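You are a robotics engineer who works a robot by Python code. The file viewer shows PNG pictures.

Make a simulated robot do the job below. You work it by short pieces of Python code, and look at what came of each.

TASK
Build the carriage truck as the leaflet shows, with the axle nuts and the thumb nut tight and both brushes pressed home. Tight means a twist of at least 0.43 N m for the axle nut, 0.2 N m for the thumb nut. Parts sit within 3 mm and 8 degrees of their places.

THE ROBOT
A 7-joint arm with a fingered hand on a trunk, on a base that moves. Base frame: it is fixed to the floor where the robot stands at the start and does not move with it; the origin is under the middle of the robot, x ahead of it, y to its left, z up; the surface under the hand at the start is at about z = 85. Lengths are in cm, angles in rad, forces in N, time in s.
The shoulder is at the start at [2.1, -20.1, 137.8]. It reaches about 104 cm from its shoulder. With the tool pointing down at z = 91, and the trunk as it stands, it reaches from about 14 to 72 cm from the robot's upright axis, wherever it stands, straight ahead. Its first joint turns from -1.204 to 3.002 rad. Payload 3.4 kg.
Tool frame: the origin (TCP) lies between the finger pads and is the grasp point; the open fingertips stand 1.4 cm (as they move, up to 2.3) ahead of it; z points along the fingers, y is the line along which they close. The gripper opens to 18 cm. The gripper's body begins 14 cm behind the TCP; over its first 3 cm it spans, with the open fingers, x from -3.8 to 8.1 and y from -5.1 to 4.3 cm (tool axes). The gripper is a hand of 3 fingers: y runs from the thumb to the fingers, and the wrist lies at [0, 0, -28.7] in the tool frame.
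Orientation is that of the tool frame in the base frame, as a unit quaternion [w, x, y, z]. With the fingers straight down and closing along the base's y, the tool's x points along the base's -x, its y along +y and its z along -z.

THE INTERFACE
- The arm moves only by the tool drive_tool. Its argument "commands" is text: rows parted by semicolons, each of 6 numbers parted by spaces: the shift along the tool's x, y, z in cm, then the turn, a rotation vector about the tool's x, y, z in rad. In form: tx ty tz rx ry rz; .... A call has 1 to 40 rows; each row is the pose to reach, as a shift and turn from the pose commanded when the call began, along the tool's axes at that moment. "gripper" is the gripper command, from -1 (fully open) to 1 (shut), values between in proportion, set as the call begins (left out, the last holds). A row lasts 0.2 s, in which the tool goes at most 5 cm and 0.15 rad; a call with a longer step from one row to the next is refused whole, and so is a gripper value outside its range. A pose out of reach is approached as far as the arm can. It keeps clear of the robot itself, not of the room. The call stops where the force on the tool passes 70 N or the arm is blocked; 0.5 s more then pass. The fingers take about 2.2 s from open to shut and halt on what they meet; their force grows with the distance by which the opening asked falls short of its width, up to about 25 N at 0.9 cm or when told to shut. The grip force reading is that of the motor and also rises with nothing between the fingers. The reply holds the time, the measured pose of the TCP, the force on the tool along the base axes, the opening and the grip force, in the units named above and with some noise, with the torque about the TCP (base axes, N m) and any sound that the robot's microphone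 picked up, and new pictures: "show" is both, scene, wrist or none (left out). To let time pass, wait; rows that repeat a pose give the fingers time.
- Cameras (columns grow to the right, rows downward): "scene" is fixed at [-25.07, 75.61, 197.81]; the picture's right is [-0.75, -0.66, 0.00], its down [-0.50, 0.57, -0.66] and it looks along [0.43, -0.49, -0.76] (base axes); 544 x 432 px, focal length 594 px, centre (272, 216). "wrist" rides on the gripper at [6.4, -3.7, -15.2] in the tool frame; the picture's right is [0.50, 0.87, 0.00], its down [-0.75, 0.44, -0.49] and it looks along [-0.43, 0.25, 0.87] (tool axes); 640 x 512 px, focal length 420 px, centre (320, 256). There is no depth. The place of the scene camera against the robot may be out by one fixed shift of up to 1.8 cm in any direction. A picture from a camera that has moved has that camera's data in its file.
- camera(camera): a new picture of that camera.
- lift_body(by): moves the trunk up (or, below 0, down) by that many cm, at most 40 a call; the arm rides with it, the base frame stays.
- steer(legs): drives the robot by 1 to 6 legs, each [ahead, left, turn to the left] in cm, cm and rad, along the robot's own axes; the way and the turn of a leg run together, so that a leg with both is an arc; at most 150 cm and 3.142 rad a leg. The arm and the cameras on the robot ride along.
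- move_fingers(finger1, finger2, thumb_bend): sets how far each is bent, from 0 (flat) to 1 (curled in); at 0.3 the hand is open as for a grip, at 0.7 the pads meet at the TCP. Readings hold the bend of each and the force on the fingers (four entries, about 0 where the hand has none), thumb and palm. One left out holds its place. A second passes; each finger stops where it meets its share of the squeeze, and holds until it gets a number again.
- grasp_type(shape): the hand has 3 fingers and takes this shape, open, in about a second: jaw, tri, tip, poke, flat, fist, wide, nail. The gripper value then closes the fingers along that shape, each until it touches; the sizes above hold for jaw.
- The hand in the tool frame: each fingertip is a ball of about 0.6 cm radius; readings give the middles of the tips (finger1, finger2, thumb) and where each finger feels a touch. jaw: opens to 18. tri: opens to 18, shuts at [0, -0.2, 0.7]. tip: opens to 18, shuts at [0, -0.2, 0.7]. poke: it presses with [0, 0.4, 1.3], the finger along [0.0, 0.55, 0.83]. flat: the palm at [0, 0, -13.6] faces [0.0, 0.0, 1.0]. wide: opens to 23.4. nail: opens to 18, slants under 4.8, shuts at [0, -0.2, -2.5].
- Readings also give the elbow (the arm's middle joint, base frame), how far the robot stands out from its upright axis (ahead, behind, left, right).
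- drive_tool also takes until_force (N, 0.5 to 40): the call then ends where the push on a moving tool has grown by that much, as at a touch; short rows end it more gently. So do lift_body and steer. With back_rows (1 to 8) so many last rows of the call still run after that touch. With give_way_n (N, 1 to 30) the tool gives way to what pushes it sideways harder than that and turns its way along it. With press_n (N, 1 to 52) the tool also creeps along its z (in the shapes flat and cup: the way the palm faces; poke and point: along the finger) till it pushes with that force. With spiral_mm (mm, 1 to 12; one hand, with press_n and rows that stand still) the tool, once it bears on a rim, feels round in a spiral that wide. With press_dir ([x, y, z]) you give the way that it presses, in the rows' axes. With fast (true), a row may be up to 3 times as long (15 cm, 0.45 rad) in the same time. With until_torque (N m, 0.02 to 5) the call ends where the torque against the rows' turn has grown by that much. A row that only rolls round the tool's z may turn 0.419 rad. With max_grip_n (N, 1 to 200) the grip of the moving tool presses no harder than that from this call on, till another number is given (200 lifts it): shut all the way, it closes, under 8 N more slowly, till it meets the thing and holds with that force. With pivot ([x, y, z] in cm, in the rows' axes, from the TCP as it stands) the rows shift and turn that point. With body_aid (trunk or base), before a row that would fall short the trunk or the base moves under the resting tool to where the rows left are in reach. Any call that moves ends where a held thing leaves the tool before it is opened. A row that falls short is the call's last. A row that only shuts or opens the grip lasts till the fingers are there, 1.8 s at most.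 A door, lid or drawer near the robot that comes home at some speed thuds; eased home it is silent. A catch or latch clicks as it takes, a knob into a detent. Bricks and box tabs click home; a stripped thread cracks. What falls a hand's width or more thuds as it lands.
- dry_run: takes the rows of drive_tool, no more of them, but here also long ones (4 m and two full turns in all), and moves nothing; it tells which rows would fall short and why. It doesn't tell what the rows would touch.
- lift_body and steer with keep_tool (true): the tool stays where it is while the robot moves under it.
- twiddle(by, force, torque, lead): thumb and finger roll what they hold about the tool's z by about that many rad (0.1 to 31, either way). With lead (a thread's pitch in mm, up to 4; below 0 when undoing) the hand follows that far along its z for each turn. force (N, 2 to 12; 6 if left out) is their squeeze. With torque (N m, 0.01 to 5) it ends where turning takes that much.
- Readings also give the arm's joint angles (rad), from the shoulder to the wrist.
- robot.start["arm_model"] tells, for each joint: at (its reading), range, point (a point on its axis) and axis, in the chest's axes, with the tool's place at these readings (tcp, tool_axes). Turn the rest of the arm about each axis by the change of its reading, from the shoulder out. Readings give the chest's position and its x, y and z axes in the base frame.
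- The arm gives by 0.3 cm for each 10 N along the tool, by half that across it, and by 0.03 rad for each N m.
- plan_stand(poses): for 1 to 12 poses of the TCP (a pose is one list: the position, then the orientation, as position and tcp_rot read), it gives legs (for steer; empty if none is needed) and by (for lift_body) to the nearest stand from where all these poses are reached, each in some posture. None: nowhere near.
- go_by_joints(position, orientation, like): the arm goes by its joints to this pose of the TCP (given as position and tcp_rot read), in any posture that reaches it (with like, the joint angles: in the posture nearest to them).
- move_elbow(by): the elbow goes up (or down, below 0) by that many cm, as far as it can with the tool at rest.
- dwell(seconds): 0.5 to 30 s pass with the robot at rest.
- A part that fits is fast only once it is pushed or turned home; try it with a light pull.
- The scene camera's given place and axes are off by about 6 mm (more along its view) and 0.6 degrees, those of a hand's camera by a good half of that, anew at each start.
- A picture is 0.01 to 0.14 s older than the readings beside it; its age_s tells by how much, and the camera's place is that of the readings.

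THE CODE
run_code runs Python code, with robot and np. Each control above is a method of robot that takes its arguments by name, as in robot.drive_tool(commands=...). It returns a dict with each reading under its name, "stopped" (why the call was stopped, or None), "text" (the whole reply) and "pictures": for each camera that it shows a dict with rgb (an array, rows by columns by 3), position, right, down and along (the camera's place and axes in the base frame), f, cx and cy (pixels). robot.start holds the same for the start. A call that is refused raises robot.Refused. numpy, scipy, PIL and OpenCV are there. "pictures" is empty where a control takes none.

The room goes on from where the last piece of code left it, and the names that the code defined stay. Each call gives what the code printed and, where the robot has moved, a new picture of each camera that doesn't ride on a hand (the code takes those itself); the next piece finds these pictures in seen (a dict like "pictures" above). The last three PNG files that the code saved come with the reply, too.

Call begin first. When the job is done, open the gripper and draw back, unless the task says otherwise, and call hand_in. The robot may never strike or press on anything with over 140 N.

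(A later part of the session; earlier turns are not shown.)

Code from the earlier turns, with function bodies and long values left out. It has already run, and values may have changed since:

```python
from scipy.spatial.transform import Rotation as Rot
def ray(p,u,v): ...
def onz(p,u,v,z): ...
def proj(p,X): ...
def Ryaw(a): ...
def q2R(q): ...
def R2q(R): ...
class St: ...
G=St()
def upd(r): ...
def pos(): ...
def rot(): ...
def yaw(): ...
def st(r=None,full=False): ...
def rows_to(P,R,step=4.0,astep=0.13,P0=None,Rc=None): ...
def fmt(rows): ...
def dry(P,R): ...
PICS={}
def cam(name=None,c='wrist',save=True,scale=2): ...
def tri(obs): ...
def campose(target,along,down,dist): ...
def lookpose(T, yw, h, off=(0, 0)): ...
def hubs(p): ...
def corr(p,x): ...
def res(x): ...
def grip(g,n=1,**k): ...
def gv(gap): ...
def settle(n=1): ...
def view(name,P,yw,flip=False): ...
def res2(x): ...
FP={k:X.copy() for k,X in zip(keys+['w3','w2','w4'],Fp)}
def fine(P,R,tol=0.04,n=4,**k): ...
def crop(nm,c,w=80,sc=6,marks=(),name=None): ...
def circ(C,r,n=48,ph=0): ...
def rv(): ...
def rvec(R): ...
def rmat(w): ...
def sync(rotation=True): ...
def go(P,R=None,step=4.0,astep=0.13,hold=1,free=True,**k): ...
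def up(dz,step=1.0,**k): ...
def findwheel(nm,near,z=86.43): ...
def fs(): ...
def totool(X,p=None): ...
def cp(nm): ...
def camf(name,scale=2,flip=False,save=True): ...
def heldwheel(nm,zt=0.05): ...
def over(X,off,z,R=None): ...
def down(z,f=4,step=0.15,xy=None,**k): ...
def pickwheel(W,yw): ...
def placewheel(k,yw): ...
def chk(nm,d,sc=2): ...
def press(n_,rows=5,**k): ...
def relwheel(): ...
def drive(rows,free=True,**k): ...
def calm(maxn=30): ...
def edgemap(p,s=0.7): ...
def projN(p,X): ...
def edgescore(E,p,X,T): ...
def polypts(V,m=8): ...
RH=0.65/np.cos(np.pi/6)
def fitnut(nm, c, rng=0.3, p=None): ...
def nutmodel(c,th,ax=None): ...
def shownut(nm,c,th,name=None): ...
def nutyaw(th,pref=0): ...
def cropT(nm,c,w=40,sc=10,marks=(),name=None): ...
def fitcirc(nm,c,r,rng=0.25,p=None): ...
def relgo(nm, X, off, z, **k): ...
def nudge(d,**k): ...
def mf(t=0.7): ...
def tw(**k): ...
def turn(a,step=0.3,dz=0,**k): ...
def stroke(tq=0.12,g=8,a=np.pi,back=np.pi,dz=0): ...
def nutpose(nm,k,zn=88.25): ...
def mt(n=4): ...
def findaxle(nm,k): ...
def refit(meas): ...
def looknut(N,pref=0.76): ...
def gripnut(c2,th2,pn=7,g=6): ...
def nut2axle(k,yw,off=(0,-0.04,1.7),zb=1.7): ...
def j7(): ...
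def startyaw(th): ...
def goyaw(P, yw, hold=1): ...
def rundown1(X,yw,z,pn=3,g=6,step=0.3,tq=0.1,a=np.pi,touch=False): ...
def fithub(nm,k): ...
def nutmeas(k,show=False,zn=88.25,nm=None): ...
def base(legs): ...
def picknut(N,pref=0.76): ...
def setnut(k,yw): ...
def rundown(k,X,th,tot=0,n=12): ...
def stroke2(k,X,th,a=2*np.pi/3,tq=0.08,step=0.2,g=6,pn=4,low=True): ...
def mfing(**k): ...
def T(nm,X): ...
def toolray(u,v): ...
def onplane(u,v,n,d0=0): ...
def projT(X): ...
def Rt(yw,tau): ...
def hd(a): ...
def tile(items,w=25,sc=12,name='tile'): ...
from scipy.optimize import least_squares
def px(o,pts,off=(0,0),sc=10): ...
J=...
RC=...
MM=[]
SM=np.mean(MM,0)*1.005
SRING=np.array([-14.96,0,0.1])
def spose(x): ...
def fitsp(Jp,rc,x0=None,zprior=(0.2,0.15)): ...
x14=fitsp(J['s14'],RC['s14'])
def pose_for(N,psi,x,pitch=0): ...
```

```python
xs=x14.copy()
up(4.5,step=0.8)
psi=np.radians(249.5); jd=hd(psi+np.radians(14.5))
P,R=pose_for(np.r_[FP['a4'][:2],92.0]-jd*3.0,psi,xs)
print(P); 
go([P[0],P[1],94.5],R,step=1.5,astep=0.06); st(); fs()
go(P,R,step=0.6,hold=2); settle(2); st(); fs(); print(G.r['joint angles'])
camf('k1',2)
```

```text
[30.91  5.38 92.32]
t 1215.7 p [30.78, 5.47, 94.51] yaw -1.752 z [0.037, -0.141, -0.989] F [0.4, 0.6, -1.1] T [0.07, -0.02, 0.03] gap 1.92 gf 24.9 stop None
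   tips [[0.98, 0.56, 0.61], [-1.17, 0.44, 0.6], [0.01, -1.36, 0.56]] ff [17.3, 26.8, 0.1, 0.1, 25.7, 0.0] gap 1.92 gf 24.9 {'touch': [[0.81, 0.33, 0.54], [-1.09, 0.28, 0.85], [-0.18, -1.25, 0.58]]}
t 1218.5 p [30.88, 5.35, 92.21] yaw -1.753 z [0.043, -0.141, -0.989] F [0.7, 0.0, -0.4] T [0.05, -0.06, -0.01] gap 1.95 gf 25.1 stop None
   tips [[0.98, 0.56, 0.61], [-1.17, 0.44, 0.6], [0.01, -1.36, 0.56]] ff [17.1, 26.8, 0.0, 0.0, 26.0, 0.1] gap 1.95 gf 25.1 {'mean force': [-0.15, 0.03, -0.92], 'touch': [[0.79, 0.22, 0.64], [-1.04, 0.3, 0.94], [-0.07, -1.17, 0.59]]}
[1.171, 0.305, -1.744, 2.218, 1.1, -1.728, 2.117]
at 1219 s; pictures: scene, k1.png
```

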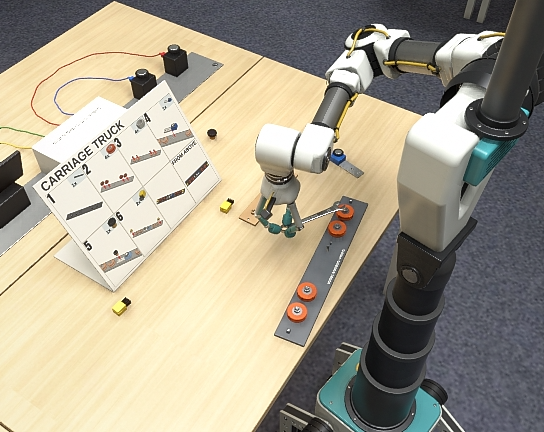

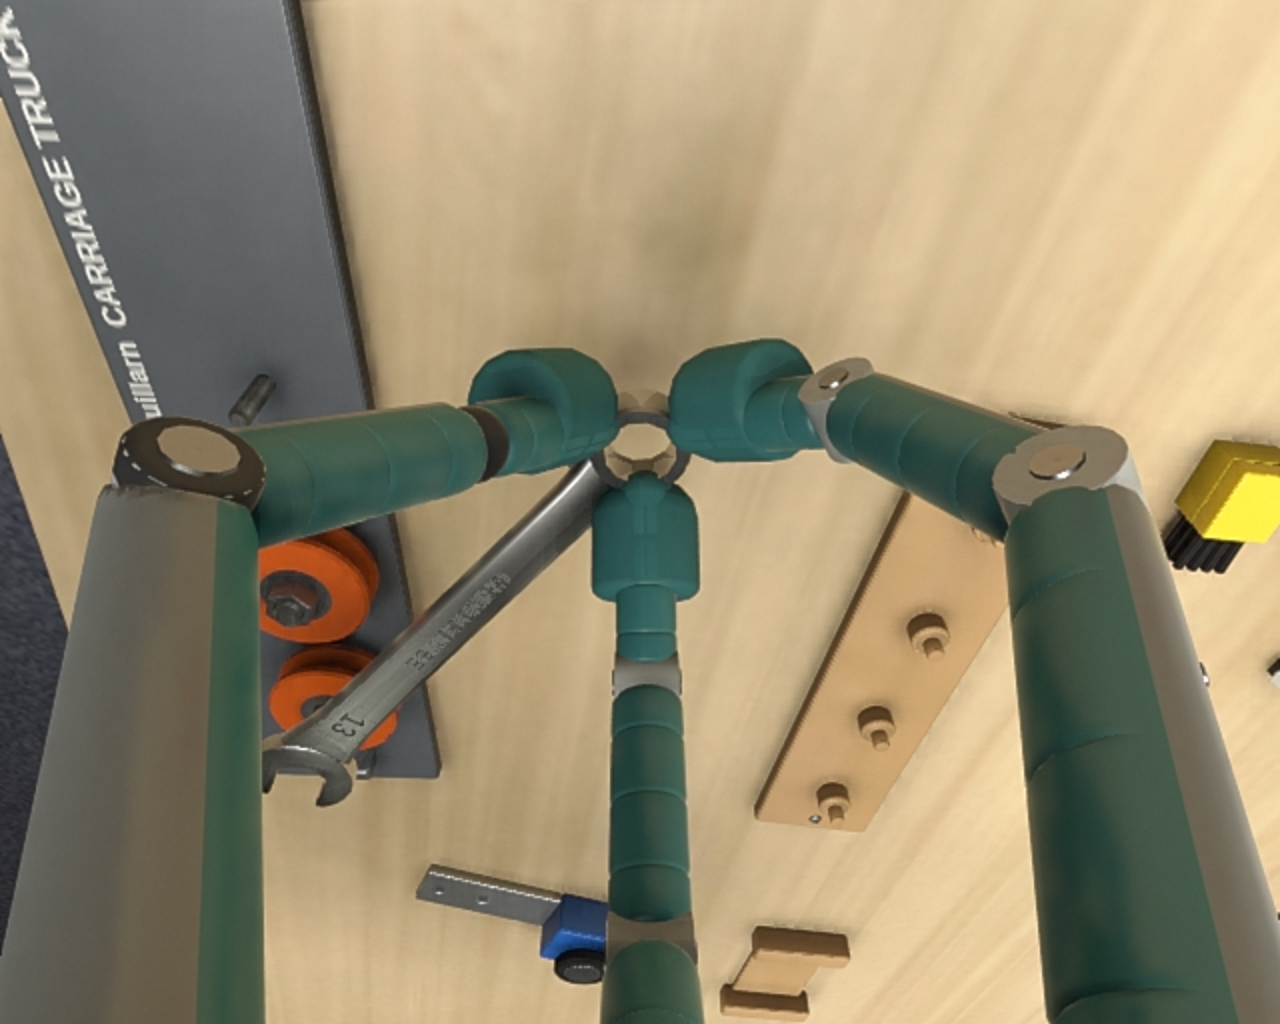

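```python
tile([('k1',(155,382)),('k1',(320,222)),('k1',(148,302)),('s14',(320,222))],w=30,sc=10)
```

```text
k1 125 352 10
k1 290 192 10
k1 118 272 10
s14 290 192 10
at 1219 s; pictures: tile.png
```

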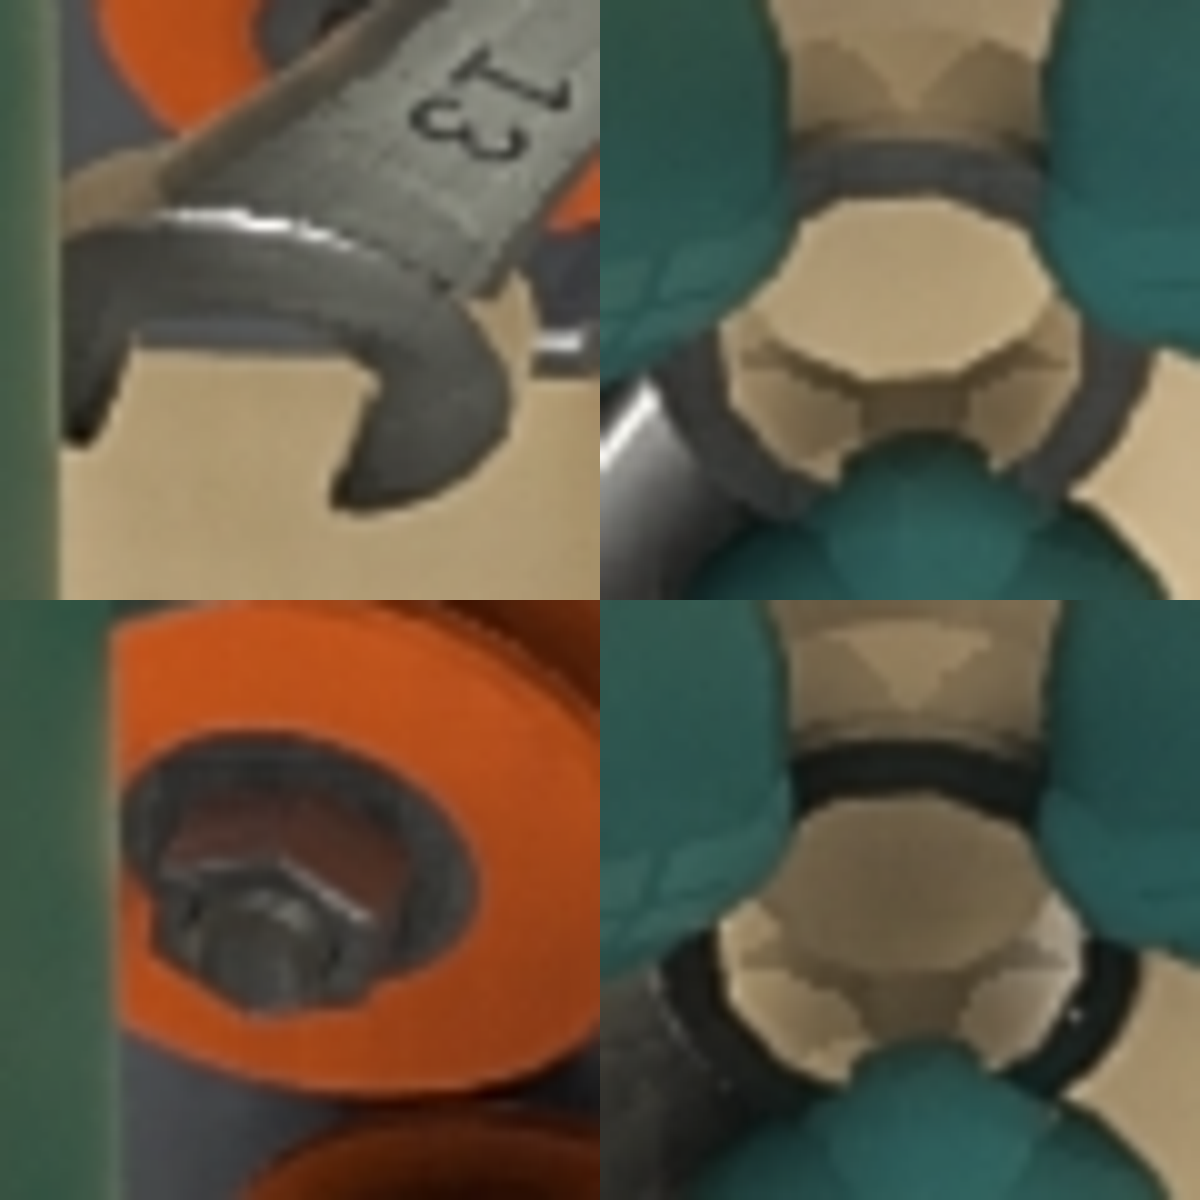

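```python
J['k1']=px((125,352),[(88,446),(140,312),(265,313),(380,380),(331,507)]); RC['k1']=px((290,192),[(302,356)])[0]
xs=fitsp(J['k1'],RC['k1'],xs)
nutmeas('a3',True,nm='k1')
```

```text
ring [-0.04 -0.2   0.16] head,droop,roll [191.4   6.   -4.5] sd [0.1 0.3 1. ] nutc [-14.61  -3.14   1.82] res [-0.2 -0.2 -0.2  0.1  0.6  0.2  0.2 -0.1 -0.4  0.  -0.1 -0.  -0.1]
  hub [23.3  -6.39 87.57] nut [23.38 -6.33 88.25] th 1.7 score 3.9
crop k1 origin 104 267 scale 9
at 1219 s; pictures: k1_c.png
```

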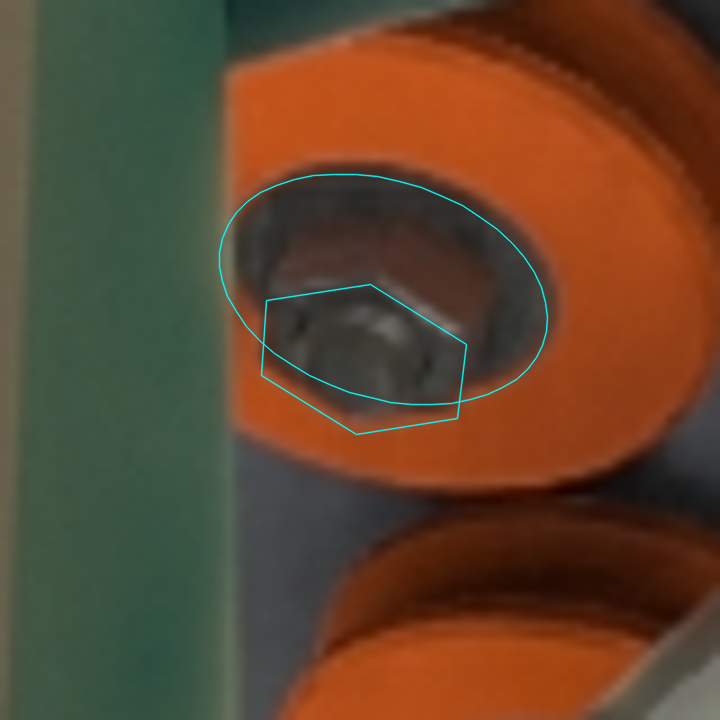

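```python
P,R=pose_for(np.r_[FP['a4'][:2],88.9]-jd*2.7,psi,xs)
go(P,R,step=0.6,hold=2,until_force=3); settle(); st(); fs()
camf('k2',2)
def spcrop(nm,x,k,th,w=40,sc=12,name=None):
    p=PICS[nm]; Rsp,o=spose(x); W=np.array([p['eP']+p['eR']@(o+Rsp@m) for m in SM])
    N=np.r_[FP[k][:2],88.23]
    return crop(nm,(N+W[2])/2,w=w,sc=sc,marks=[W,circ(N,RH,6,th+np.pi/6),circ(np.r_[FP[k][:2],87.57],1.1)],name=name)
spcrop('k2',xs,'a4',np.radians(54))
```

```text
t 1221.3 p [30.78, 4.92, 89.07] yaw -1.736 z [0.035, -0.127, -0.991] F [0.4, -0.4, 0.0] T [0.04, 0.0, -0.01] gap 1.96 gf 25.2 stop None
   tips [[0.98, 0.56, 0.61], [-1.17, 0.44, 0.6], [0.03, -1.4, 0.43]] ff [17.1, 26.7, 0.0, 0.1, 26.0, 0.0] gap 1.96 gf 25.2 {'mean force': [-0.1, 0.06, -1.18], 'touch': [[0.74, 0.31, 0.59], [-1.08, 0.34, 0.85], [-0.07, -1.16, 0.56]]}
crop k2 origin 109 354 scale 12
at 1221 s; pictures: scene, k2.png, k2_c.png
```

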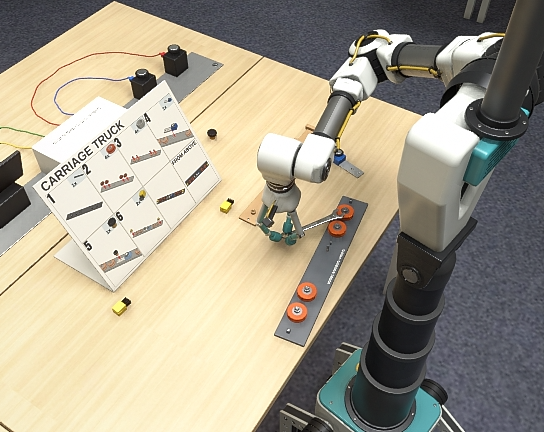

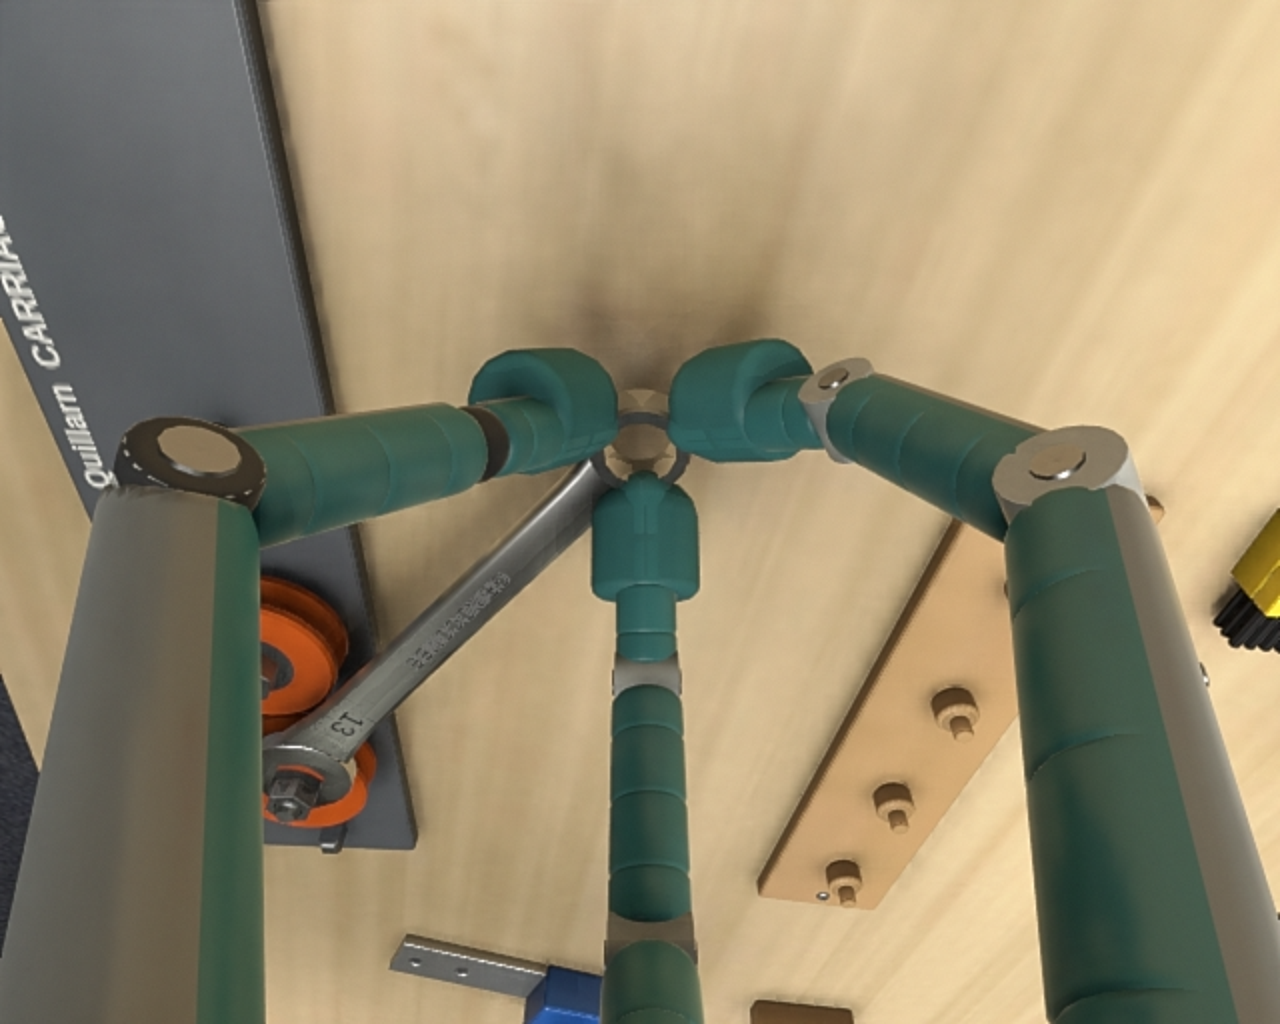

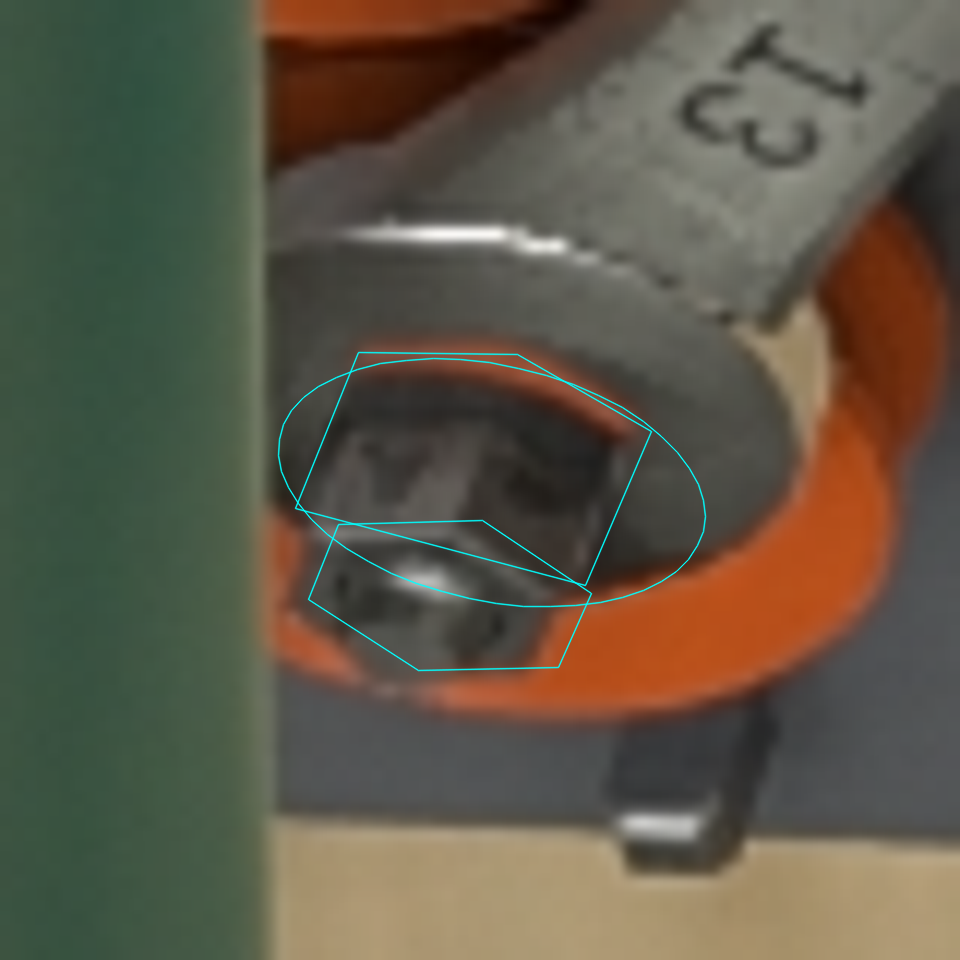

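```python
N=onz(cp('k2'),109+425/12,354+607/12,88.23); print(N,FP['a4'])
def jawW(nm,x): p=PICS[nm]; return p['eP']+p['eR']@spose(x)[1]
cur=jawW('k2',xs); print('jaw now',cur)
def shift(d,step=0.3,**k): return go(G.cP+np.array(d,float),None,step=step,free=False,**k)
tgt=np.r_[N[:2],88.25]-jd*2.0
shift(tgt-cur,hold=2); settle(); st()
camf('k3',2,save=False); print(jawW('k3',xs),tgt)
FP['a4']=np.r_[N[:2],88.5]
spcrop('k3',xs,'a4',np.radians(54))
```

```text
[ 25.06 -11.81  88.23] [ 25.16 -11.66  88.5 ]
jaw now [25.29 -9.09 88.91]
t 1223.6 p [30.82, 4.23, 88.46] yaw -1.736 z [0.035, -0.127, -0.991] F [-0.1, 0.4, -0.9] T [0.07, -0.04, 0.01] gap 1.95 gf 24.9 stop None
[25.39 -9.77 88.21] [25.27 -9.82 88.25]
crop k3 origin 106 356 scale 12
at 1224 s; pictures: scene, k3_c.png
```

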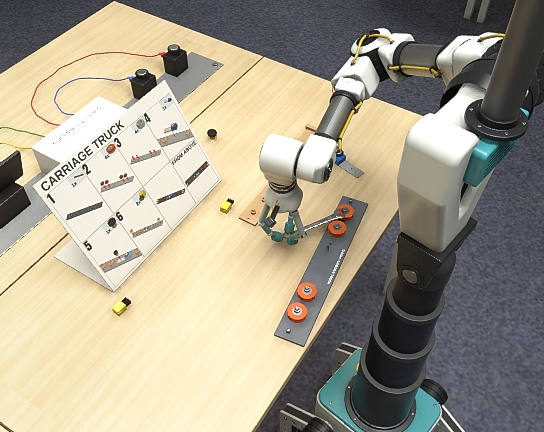

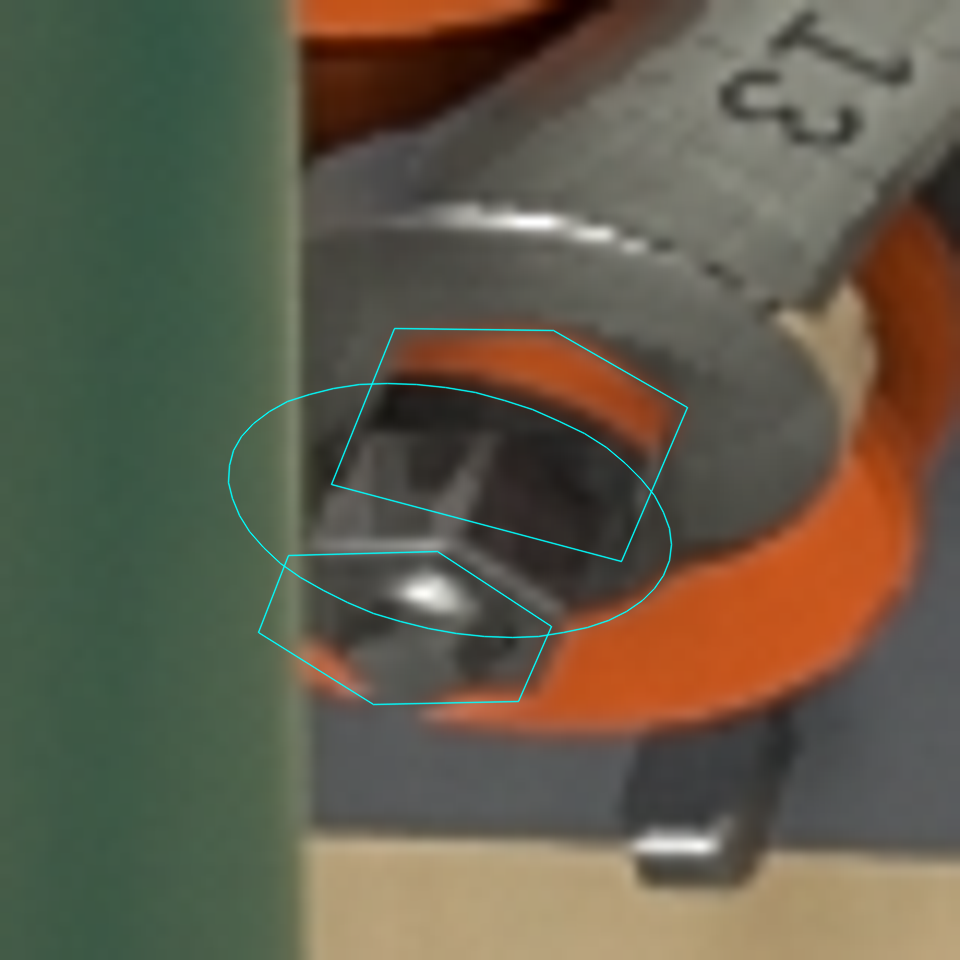

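```python
def slide(d,dist,step=0.35,fmax=1.5):
    n=int(round(dist/step)); s=0
    for i in range(n):
        r=shift(d*dist/n,step=0.2,hold=3); s+=dist/n; F=np.array(r.get('mean force',r['wrist_force']))
        print(round(s,2),pos(),F,r['wrist_torque'])
        if -F@d>fmax: break
    return s
slide(jd,2.1)
camf('k4',2,save=False); print(jawW('k4',xs)); fs()
spcrop('k4',xs,'a4',np.radians(54))
```

```text
0.35 [30.89  3.85 88.49] [-0.05  0.03 -0.58] [0.07, -0.03, 0.02]
0.7 [30.84  3.64 88.5 ] [-0.04 -0.19 -0.66] [0.08, -0.05, -0.01]
1.05 [30.84  3.2  88.37] [ 0.01 -0.16 -0.66] [0.04, -0.07, 0.0]
1.4 [30.74  2.88 88.35] [-0.27 -0.1  -0.47] [0.05, -0.06, -0.03]
1.75 [30.83  2.6  88.45] [ 0.8   1.7  -0.77] [0.06, -0.01, -0.02]
[ 25.27 -11.49  88.17]
   tips [[1.04, 0.4, 0.59], [-0.87, 0.44, 0.57], [0.02, -1.51, 0.56]] ff [16.8, 33.2, 0.1, 0.0, 27.2, 0.1] gap 2.0 gf 25.1 {'mean force': [0.8, 1.7, -0.77], 'touch': [[0.8, 0.2, 0.62], [-1.12, 0.27, 0.87], [-0.07, -1.19, 0.6]]}
crop k4 origin 108 349 scale 12
at 1232 s; pictures: scene, k4_c.png
```

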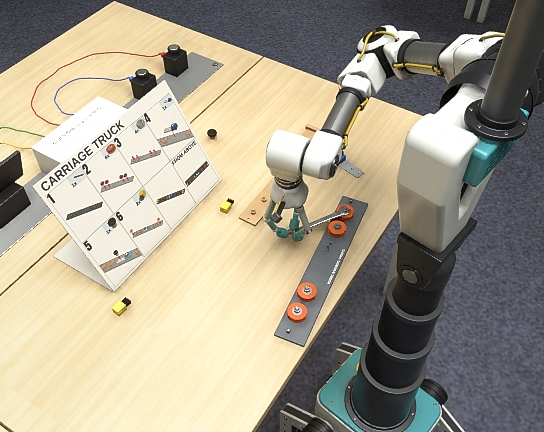

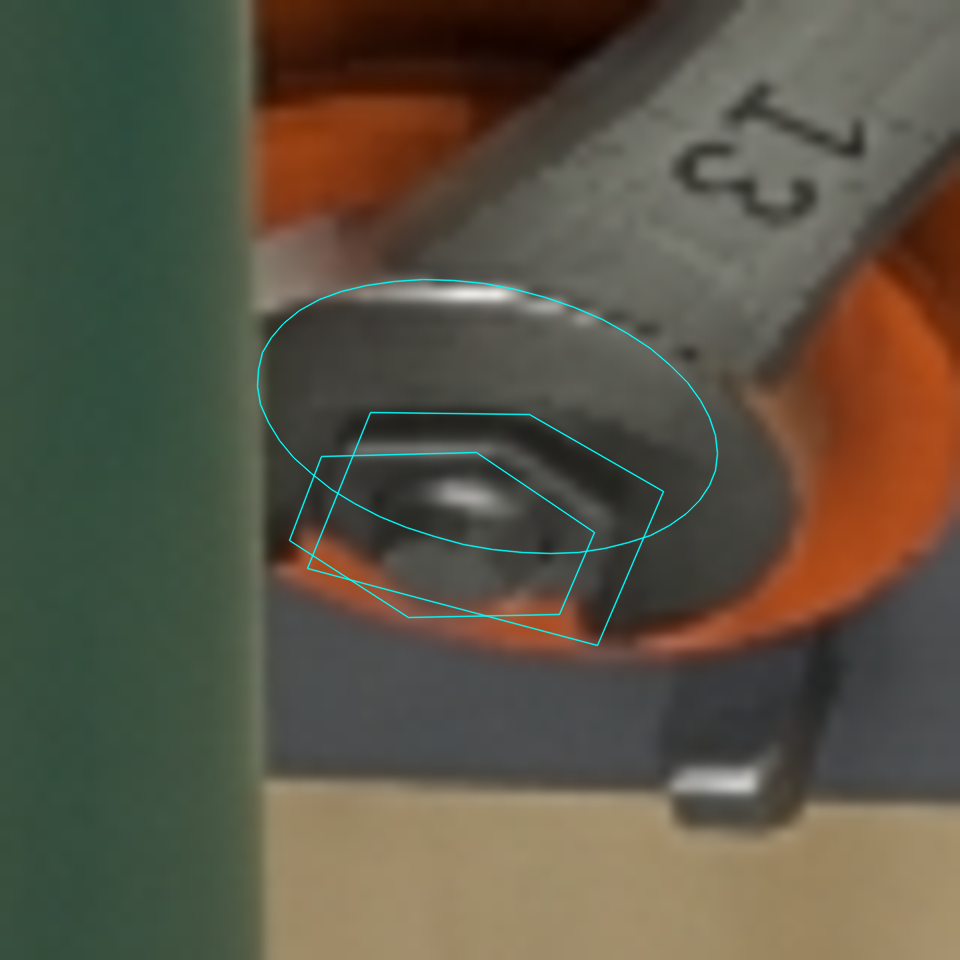

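```python
def swing(N,deg,hold=4,dr=0,dz=0):
    Rz=Rot.from_rotvec([0,0,-np.radians(deg)]).as_matrix(); N=np.r_[N[:2],G.cP[2]]; v=Rz@(G.cP-N); v=v*(1+dr/np.linalg.norm(v))
    P=N+v+[0,0,dz]; R=Rz@G.cR
    rows=rows_to(P,R,0.3,0.03,G.cP,G.cR); rows+=[rows[-1]]*hold
    return drive(rows,free=False)
def torq(N,r=None):
    r=r or G.r; F=np.array(r.get('mean force',r['wrist_force'])); v=(pos()-np.r_[N[:2],0]); v[2]=0; L=np.linalg.norm(v); e=v/L
    t=np.cross(v/100,F)[2]+r['wrist_torque'][2]
    print('phi %.1f L %.2f  torque %.3f (Tz %.2f)  radial %.1f Fz %.1f ff %s'%(np.degrees(np.arctan2(v[1],v[0])),L,t,r['wrist_torque'][2],F@e,F[2],r['finger forces'])); return t,F@e
N4=np.r_[N[:2],88.23]
for i in range(6):
    swing(N4,2); t,fr=torq(N4)
    if t>0.42: break
camf('k5',2,save=False); fs()
spcrop('k5',xs,'a4',np.radians(54))
```

```text
phi 66.5 L 15.39  torque 0.142 (Tz 0.01)  radial 2.1 Fz -0.3 ff [16.2, 33.3, 0.0, 0.0, 27.5, 0.0]
phi 65.0 L 15.32  torque 0.293 (Tz 0.05)  radial 3.0 Fz -0.1 ff [16.0, 34.3, 0.0, 0.0, 28.4, 0.0]
phi 63.4 L 15.37  torque 0.300 (Tz 0.00)  radial 3.4 Fz 0.0 ff [15.8, 32.8, 0.1, 0.0, 28.6, 0.0]
phi 61.4 L 15.49  torque 0.348 (Tz 0.01)  radial 2.7 Fz -0.2 ff [15.6, 32.8, 0.1, 0.0, 28.8, 0.1]
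phi 58.8 L 15.42  torque 0.381 (Tz 0.03)  radial 3.3 Fz 0.1 ff [15.6, 33.9, 0.0, 0.0, 29.0, 0.1]
phi 57.4 L 15.51  torque 0.467 (Tz 0.05)  radial 3.8 Fz 0.1 ff [15.5, 34.0, 0.1, 0.0, 29.3, 0.0]
   tips [[0.97, 0.2, 0.58], [-0.91, 0.36, 0.59], [0.04, -1.57, 0.57]] ff [15.5, 34.0, 0.1, 0.0, 29.3, 0.0] gap 2.06 gf 24.8 {'mean force': [-0.19, 4.69, 0.08], 'touch': [[0.86, 0.04, 0.66], [-1.08, 0.0, 1.0], [0.04, -1.39, 0.64]]}
crop k5 origin 110 349 scale 12
at 1240 s; pictures: scene, k5_c.png
```

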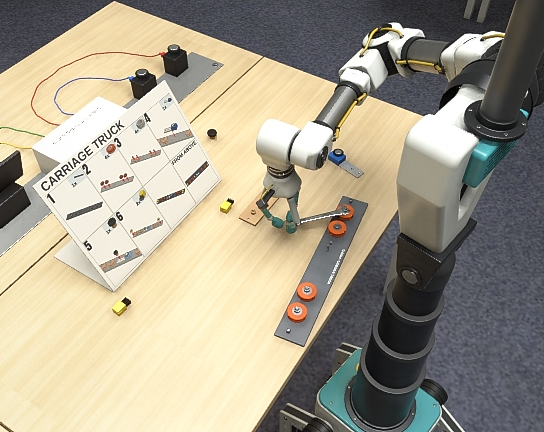

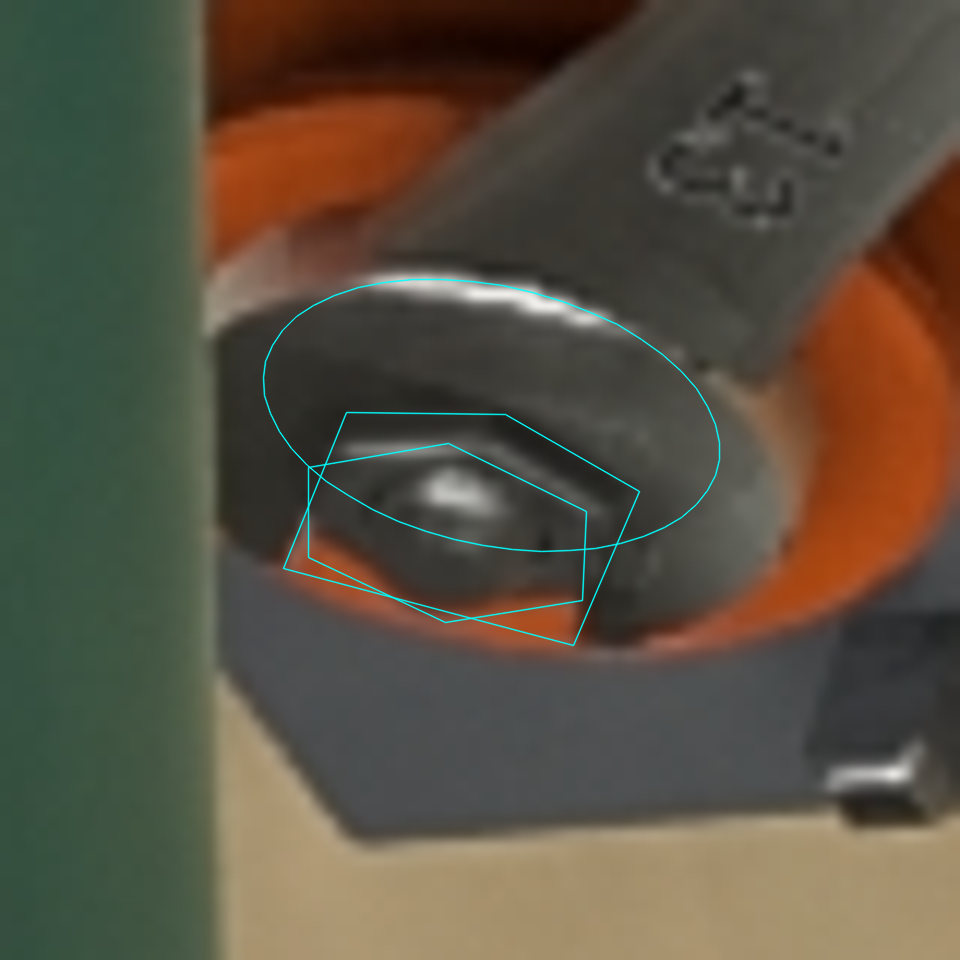

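```python
fr=3.8
for i in range(8):
    swing(N4,2,dr=0.05*np.clip(fr-1.2,-1,2)); t,fr=torq(N4)
    if t>0.6: break
F,Tq=mt(3); v=(pos()-N4)/100; print('mean torque',np.cross(v,F)[2]+Tq[2],F)
camf('k6',2); fs()
spcrop('k6',xs,'a4',np.radians(54))
```

```text
phi 55.1 L 15.48  torque 0.544 (Tz 0.07)  radial 3.3 Fz -0.0 ff [15.4, 33.4, 0.1, 0.0, 29.4, 0.0]
phi 53.2 L 15.48  torque 0.634 (Tz 0.10)  radial 0.6 Fz 0.0 ff [15.6, 34.3, 0.0, 0.1, 29.9, 0.0]
mean torque 0.6125697705972695 [-2.24  2.71 -0.21]
   tips [[0.97, 0.2, 0.58], [-0.97, 0.23, 0.63], [-0.06, -1.74, 0.61]] ff [15.4, 34.1, 0.0, 0.0, 30.0, 0.0] gap 2.07 gf 25.3 {'mean force': [-2.14, 2.35, -0.02], 'touch': [[0.67, -0.1, 0.64], [-1.15, 0.07, 0.93], [0.01, -1.38, 0.51]]}
crop k6 origin 109 349 scale 12
at 1244 s; pictures: scene, k6.png, k6_c.png
```

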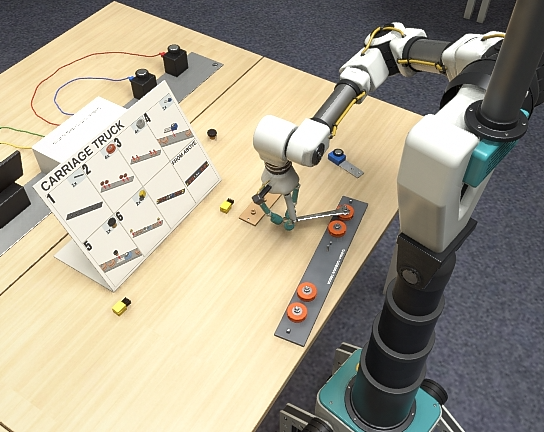

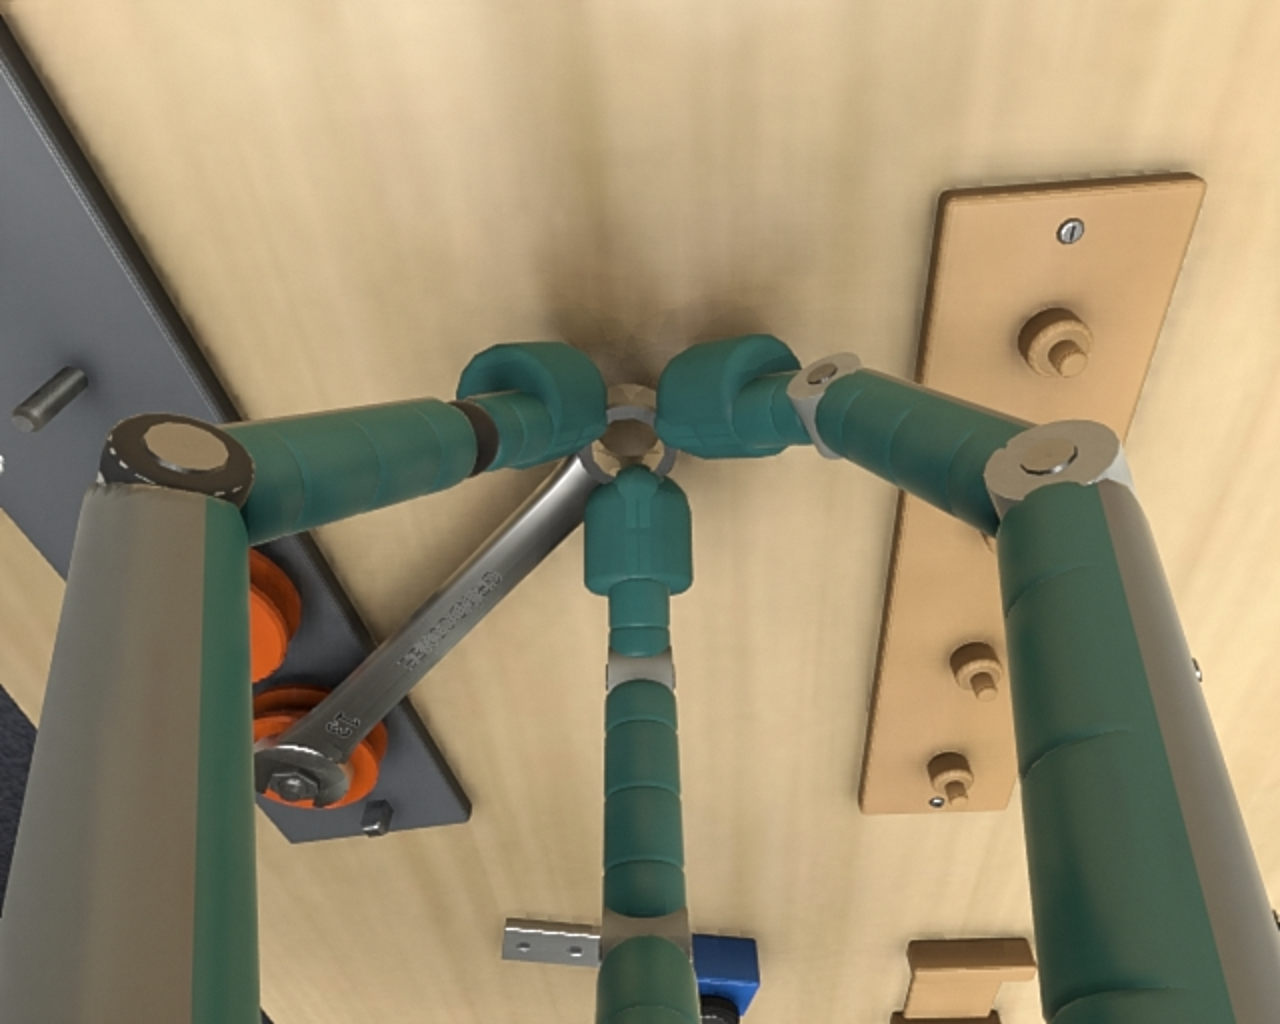

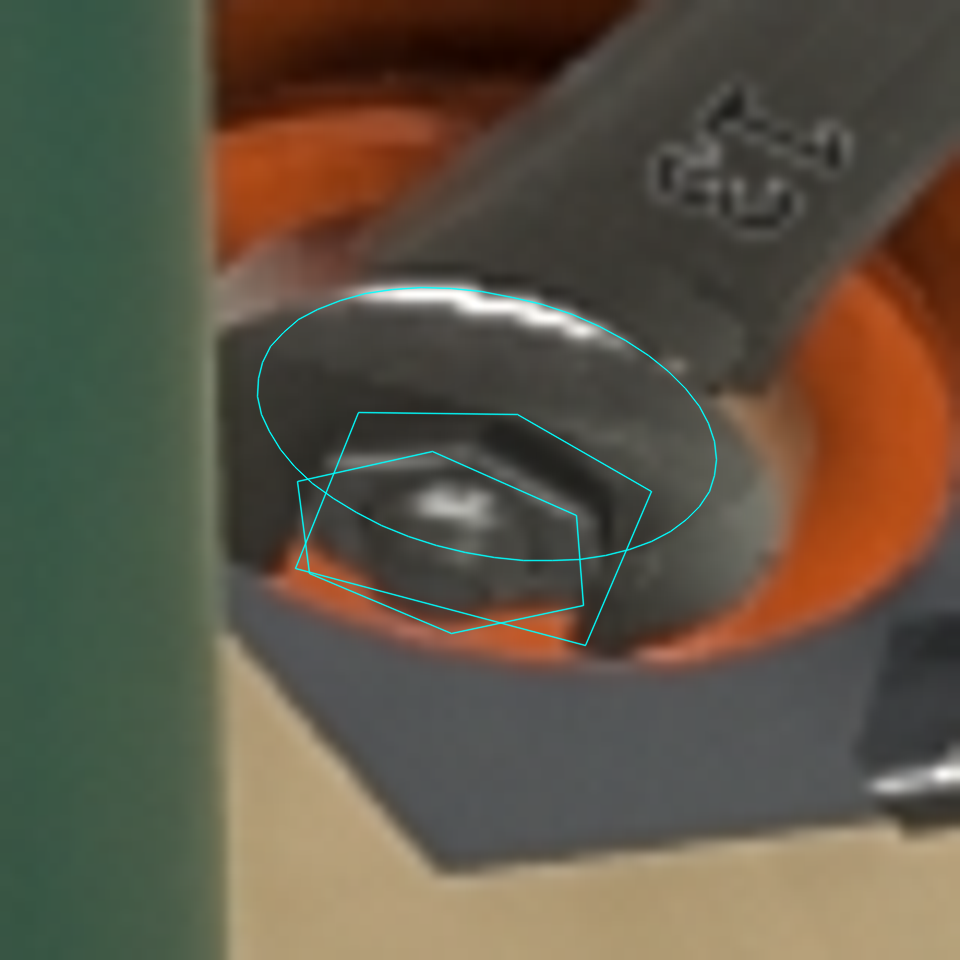

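```python
def unload(N):
    t=1
    for i in range(6):
        swing(N,-2.0 if t>0.15 else -1.0); t,fr=torq(N)
        if t<0.05: break
    swing(N,-0.8); torq(N)
def psi_now(x): Rsp,o=spose(x); v=G.cR@Rsp[:,0]; return np.arctan2(v[1],v[0])
unload(N4)
jd=hd(psi_now(xs)+np.radians(14.5))
s=slide(-jd,2.1,step=0.7,fmax=2.0)
if s>2: up(1.5,step=0.5); settle(); 
camf('k7',2); fs()
tile([('k7',(155,382)),('k7',(320,222))],w=30,sc=10)
```

```text
phi 54.8 L 15.67  torque 0.112 (Tz 0.12)  radial -0.7 Fz -0.2 ff [15.1, 34.5, 0.1, 0.0, 27.6, 0.0]
phi 55.8 L 15.46  torque 0.032 (Tz 0.10)  radial 0.2 Fz -0.6 ff [15.9, 34.8, 0.0, 0.1, 27.8, 0.1]
phi 56.1 L 15.51  torque -0.034 (Tz 0.06)  radial 0.5 Fz -0.6 ff [15.5, 33.9, 0.0, 0.0, 28.0, 0.0]
0.7 [33.89  1.76 88.53] [ 0.07 -0.64 -0.48] [0.05, -0.06, 0.06]
1.4 [34.25  2.62 88.49] [ 0.59 -0.2  -0.55] [0.03, 0.01, 0.07]
2.1 [34.39  3.23 88.49] [ 0.03 -0.18 -0.68] [0.04, -0.04, -0.02]
   tips [[-0.6, -2.07, -0.51], [2.31, -0.32, -0.76], [-0.03, 0.86, -0.33]] ff [0.0, 0.1, 0.0, 0.0, 0.0, 0.1] gap 0.45 gf 25.3 {'mean force': [0.05, -0.12, -0.33]}
k7 125 352 10
k7 290 192 10
at 1255 s; pictures: scene, k7.png, tile.png
```

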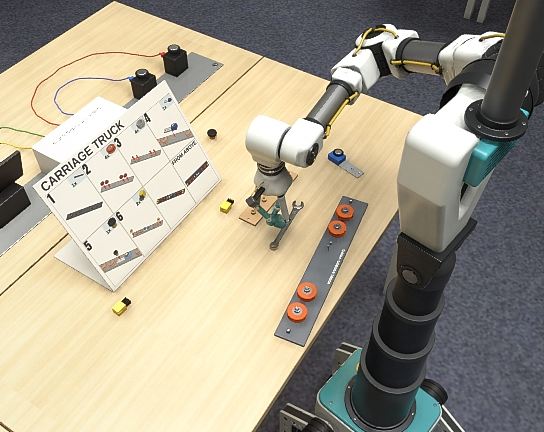

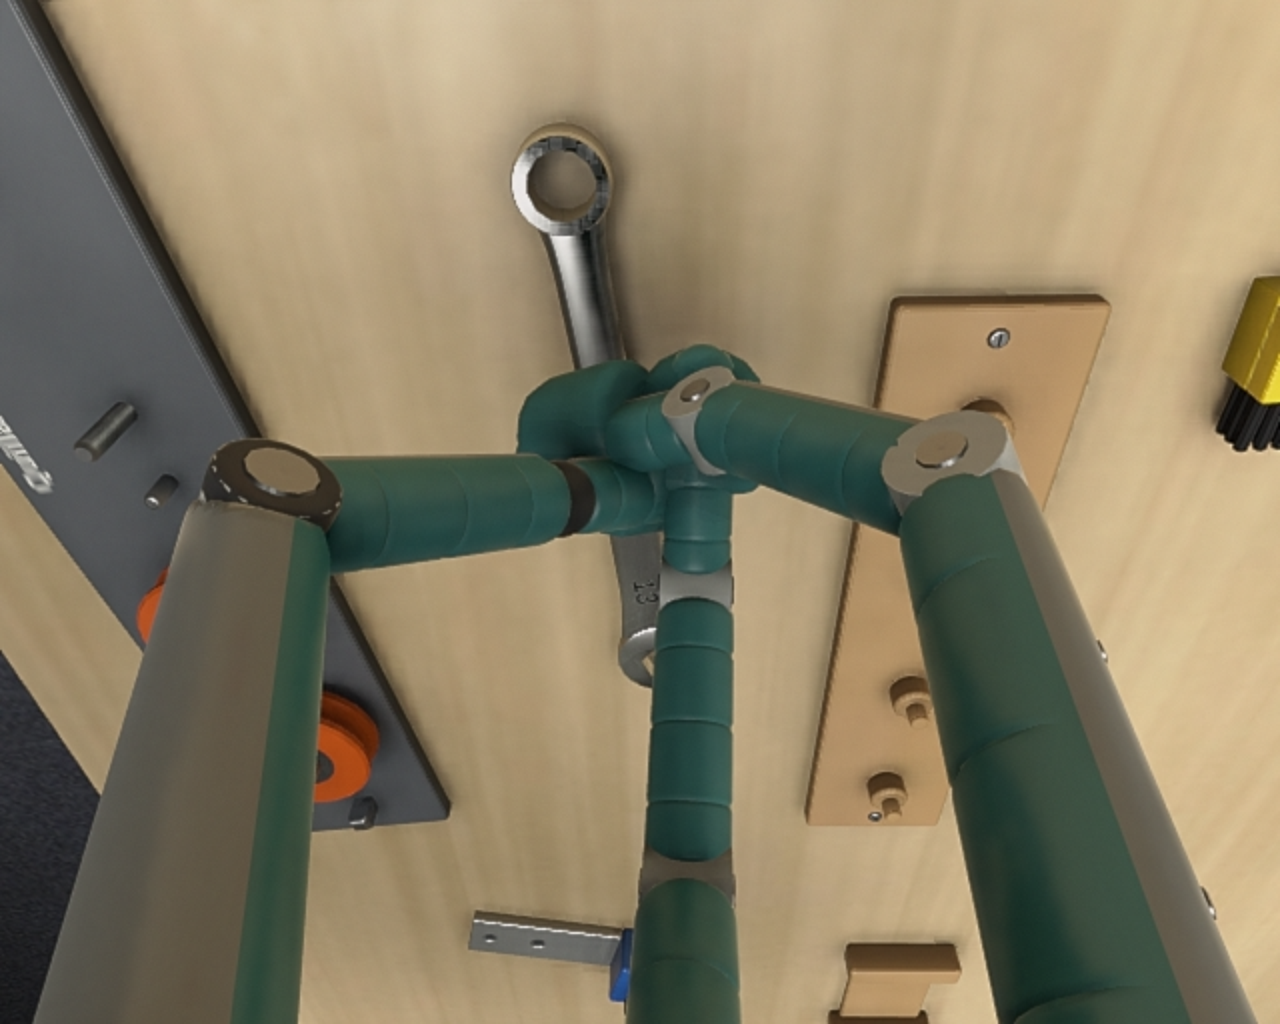

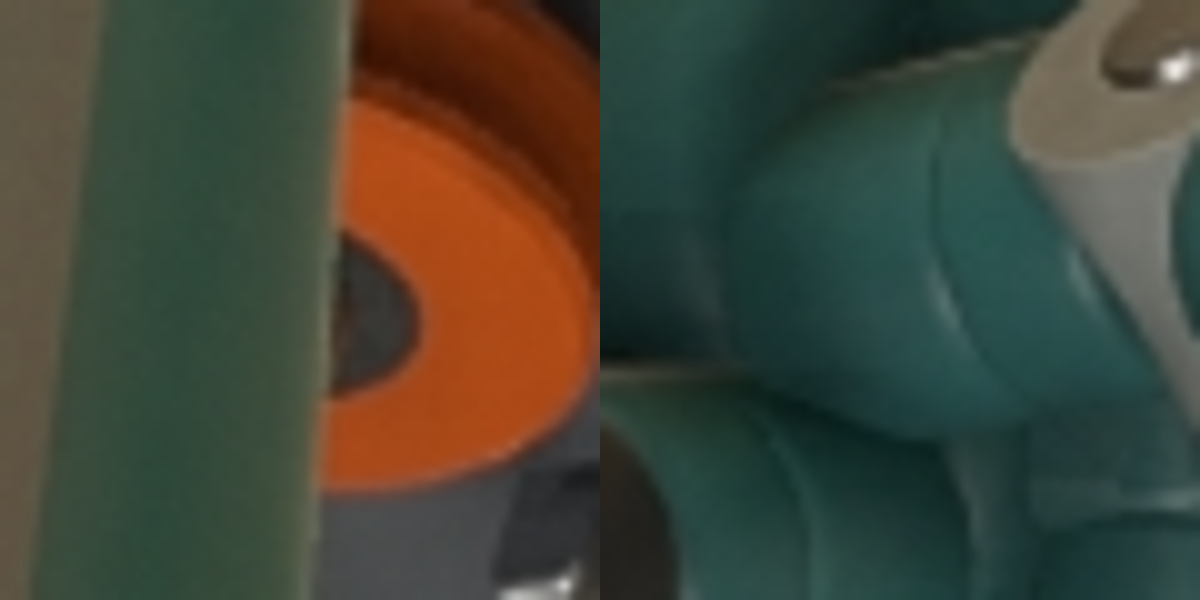

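```python
print(G.r['text'])
sync(); up(2.5)
grip(gv(4.2),3,max_grip_n=8); fs()
c=cp('k7'); ring=onz(c,560/2,185/2,86.05); hd13=onz(c,646/2,596/2,85.8); print(ring,hd13)
hh=np.arctan2(*(hd13-ring)[[1,0]]); print(np.degrees(hh))
go([ring[0],ring[1],90.0],hh+np.radians(5),step=1.0,astep=0.08,hold=2); settle(); st()
camf('t1',2)
```

```text
time: 1254.5
position: [34.35, 3.23, 89.99]
tcp_rot: [0.055, 0.826, 0.56, -0.033]
wrist_force: [-0.2, -0.9, 0.0]
mean force: [0.05, -0.12, -0.33]
wrist_torque: [0.0, 0.01, 0.05]
finger_gap: 0.45
finger_force: 25.3
shape: jaw
bend: [0.77, 0.79, 0.83]
finger forces: [0.0, 0.1, 0.0, 0.0, 0.0, 0.1]
fingertips: [[-0.6, -2.07, -0.51], [2.31, -0.32, -0.76], [-0.03, 0.86, -0.33]]
joint angles: [1.143, 0.375, -1.712, 2.133, 1.093, -1.672, 2.166]
elbow: [32.24, -29.59, 121.18]
trunk travel left (down, up): [-47.8, 6.5]
robot x, y, heading: [-2.85, 2.32, -0.007]
stands out: [43.6, 28.7, 25.5, 38.1]
chest position: [-2.53, 1.72, 137.12]
chest axes: [[1.0, -0.0072, -0.0049], [0.0072, 1.0, 0.0026], [0.0049, -0.0026, 1.0]]
STOPPED stopped in row 1: the held thing left the tool; the commanded pose is now the measured one
   tips [[2.36, 1.3, 0.74], [-2.42, 1.36, 0.73], [0.0, -2.7, 0.74]] ff [0.0, 0.1, 0.0, 0.0, 0.0, 0.0] gap 4.16 gf 0.0 {'mean force': [0.08, 0.09, -0.1]}
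[31.83  7.16 86.05] [35.3  -4.31 85.8 ]
-73.12942536523423
t 1260.0 p [31.92, 7.07, 89.94] yaw -1.188 z [0.0, 0.0, -1.0] F [1.0, 0.0, -0.5] T [0.01, 0.03, 0.04] gap 4.16 gf 0.1 stop None
at 1260 s; pictures: scene, t1.png
```

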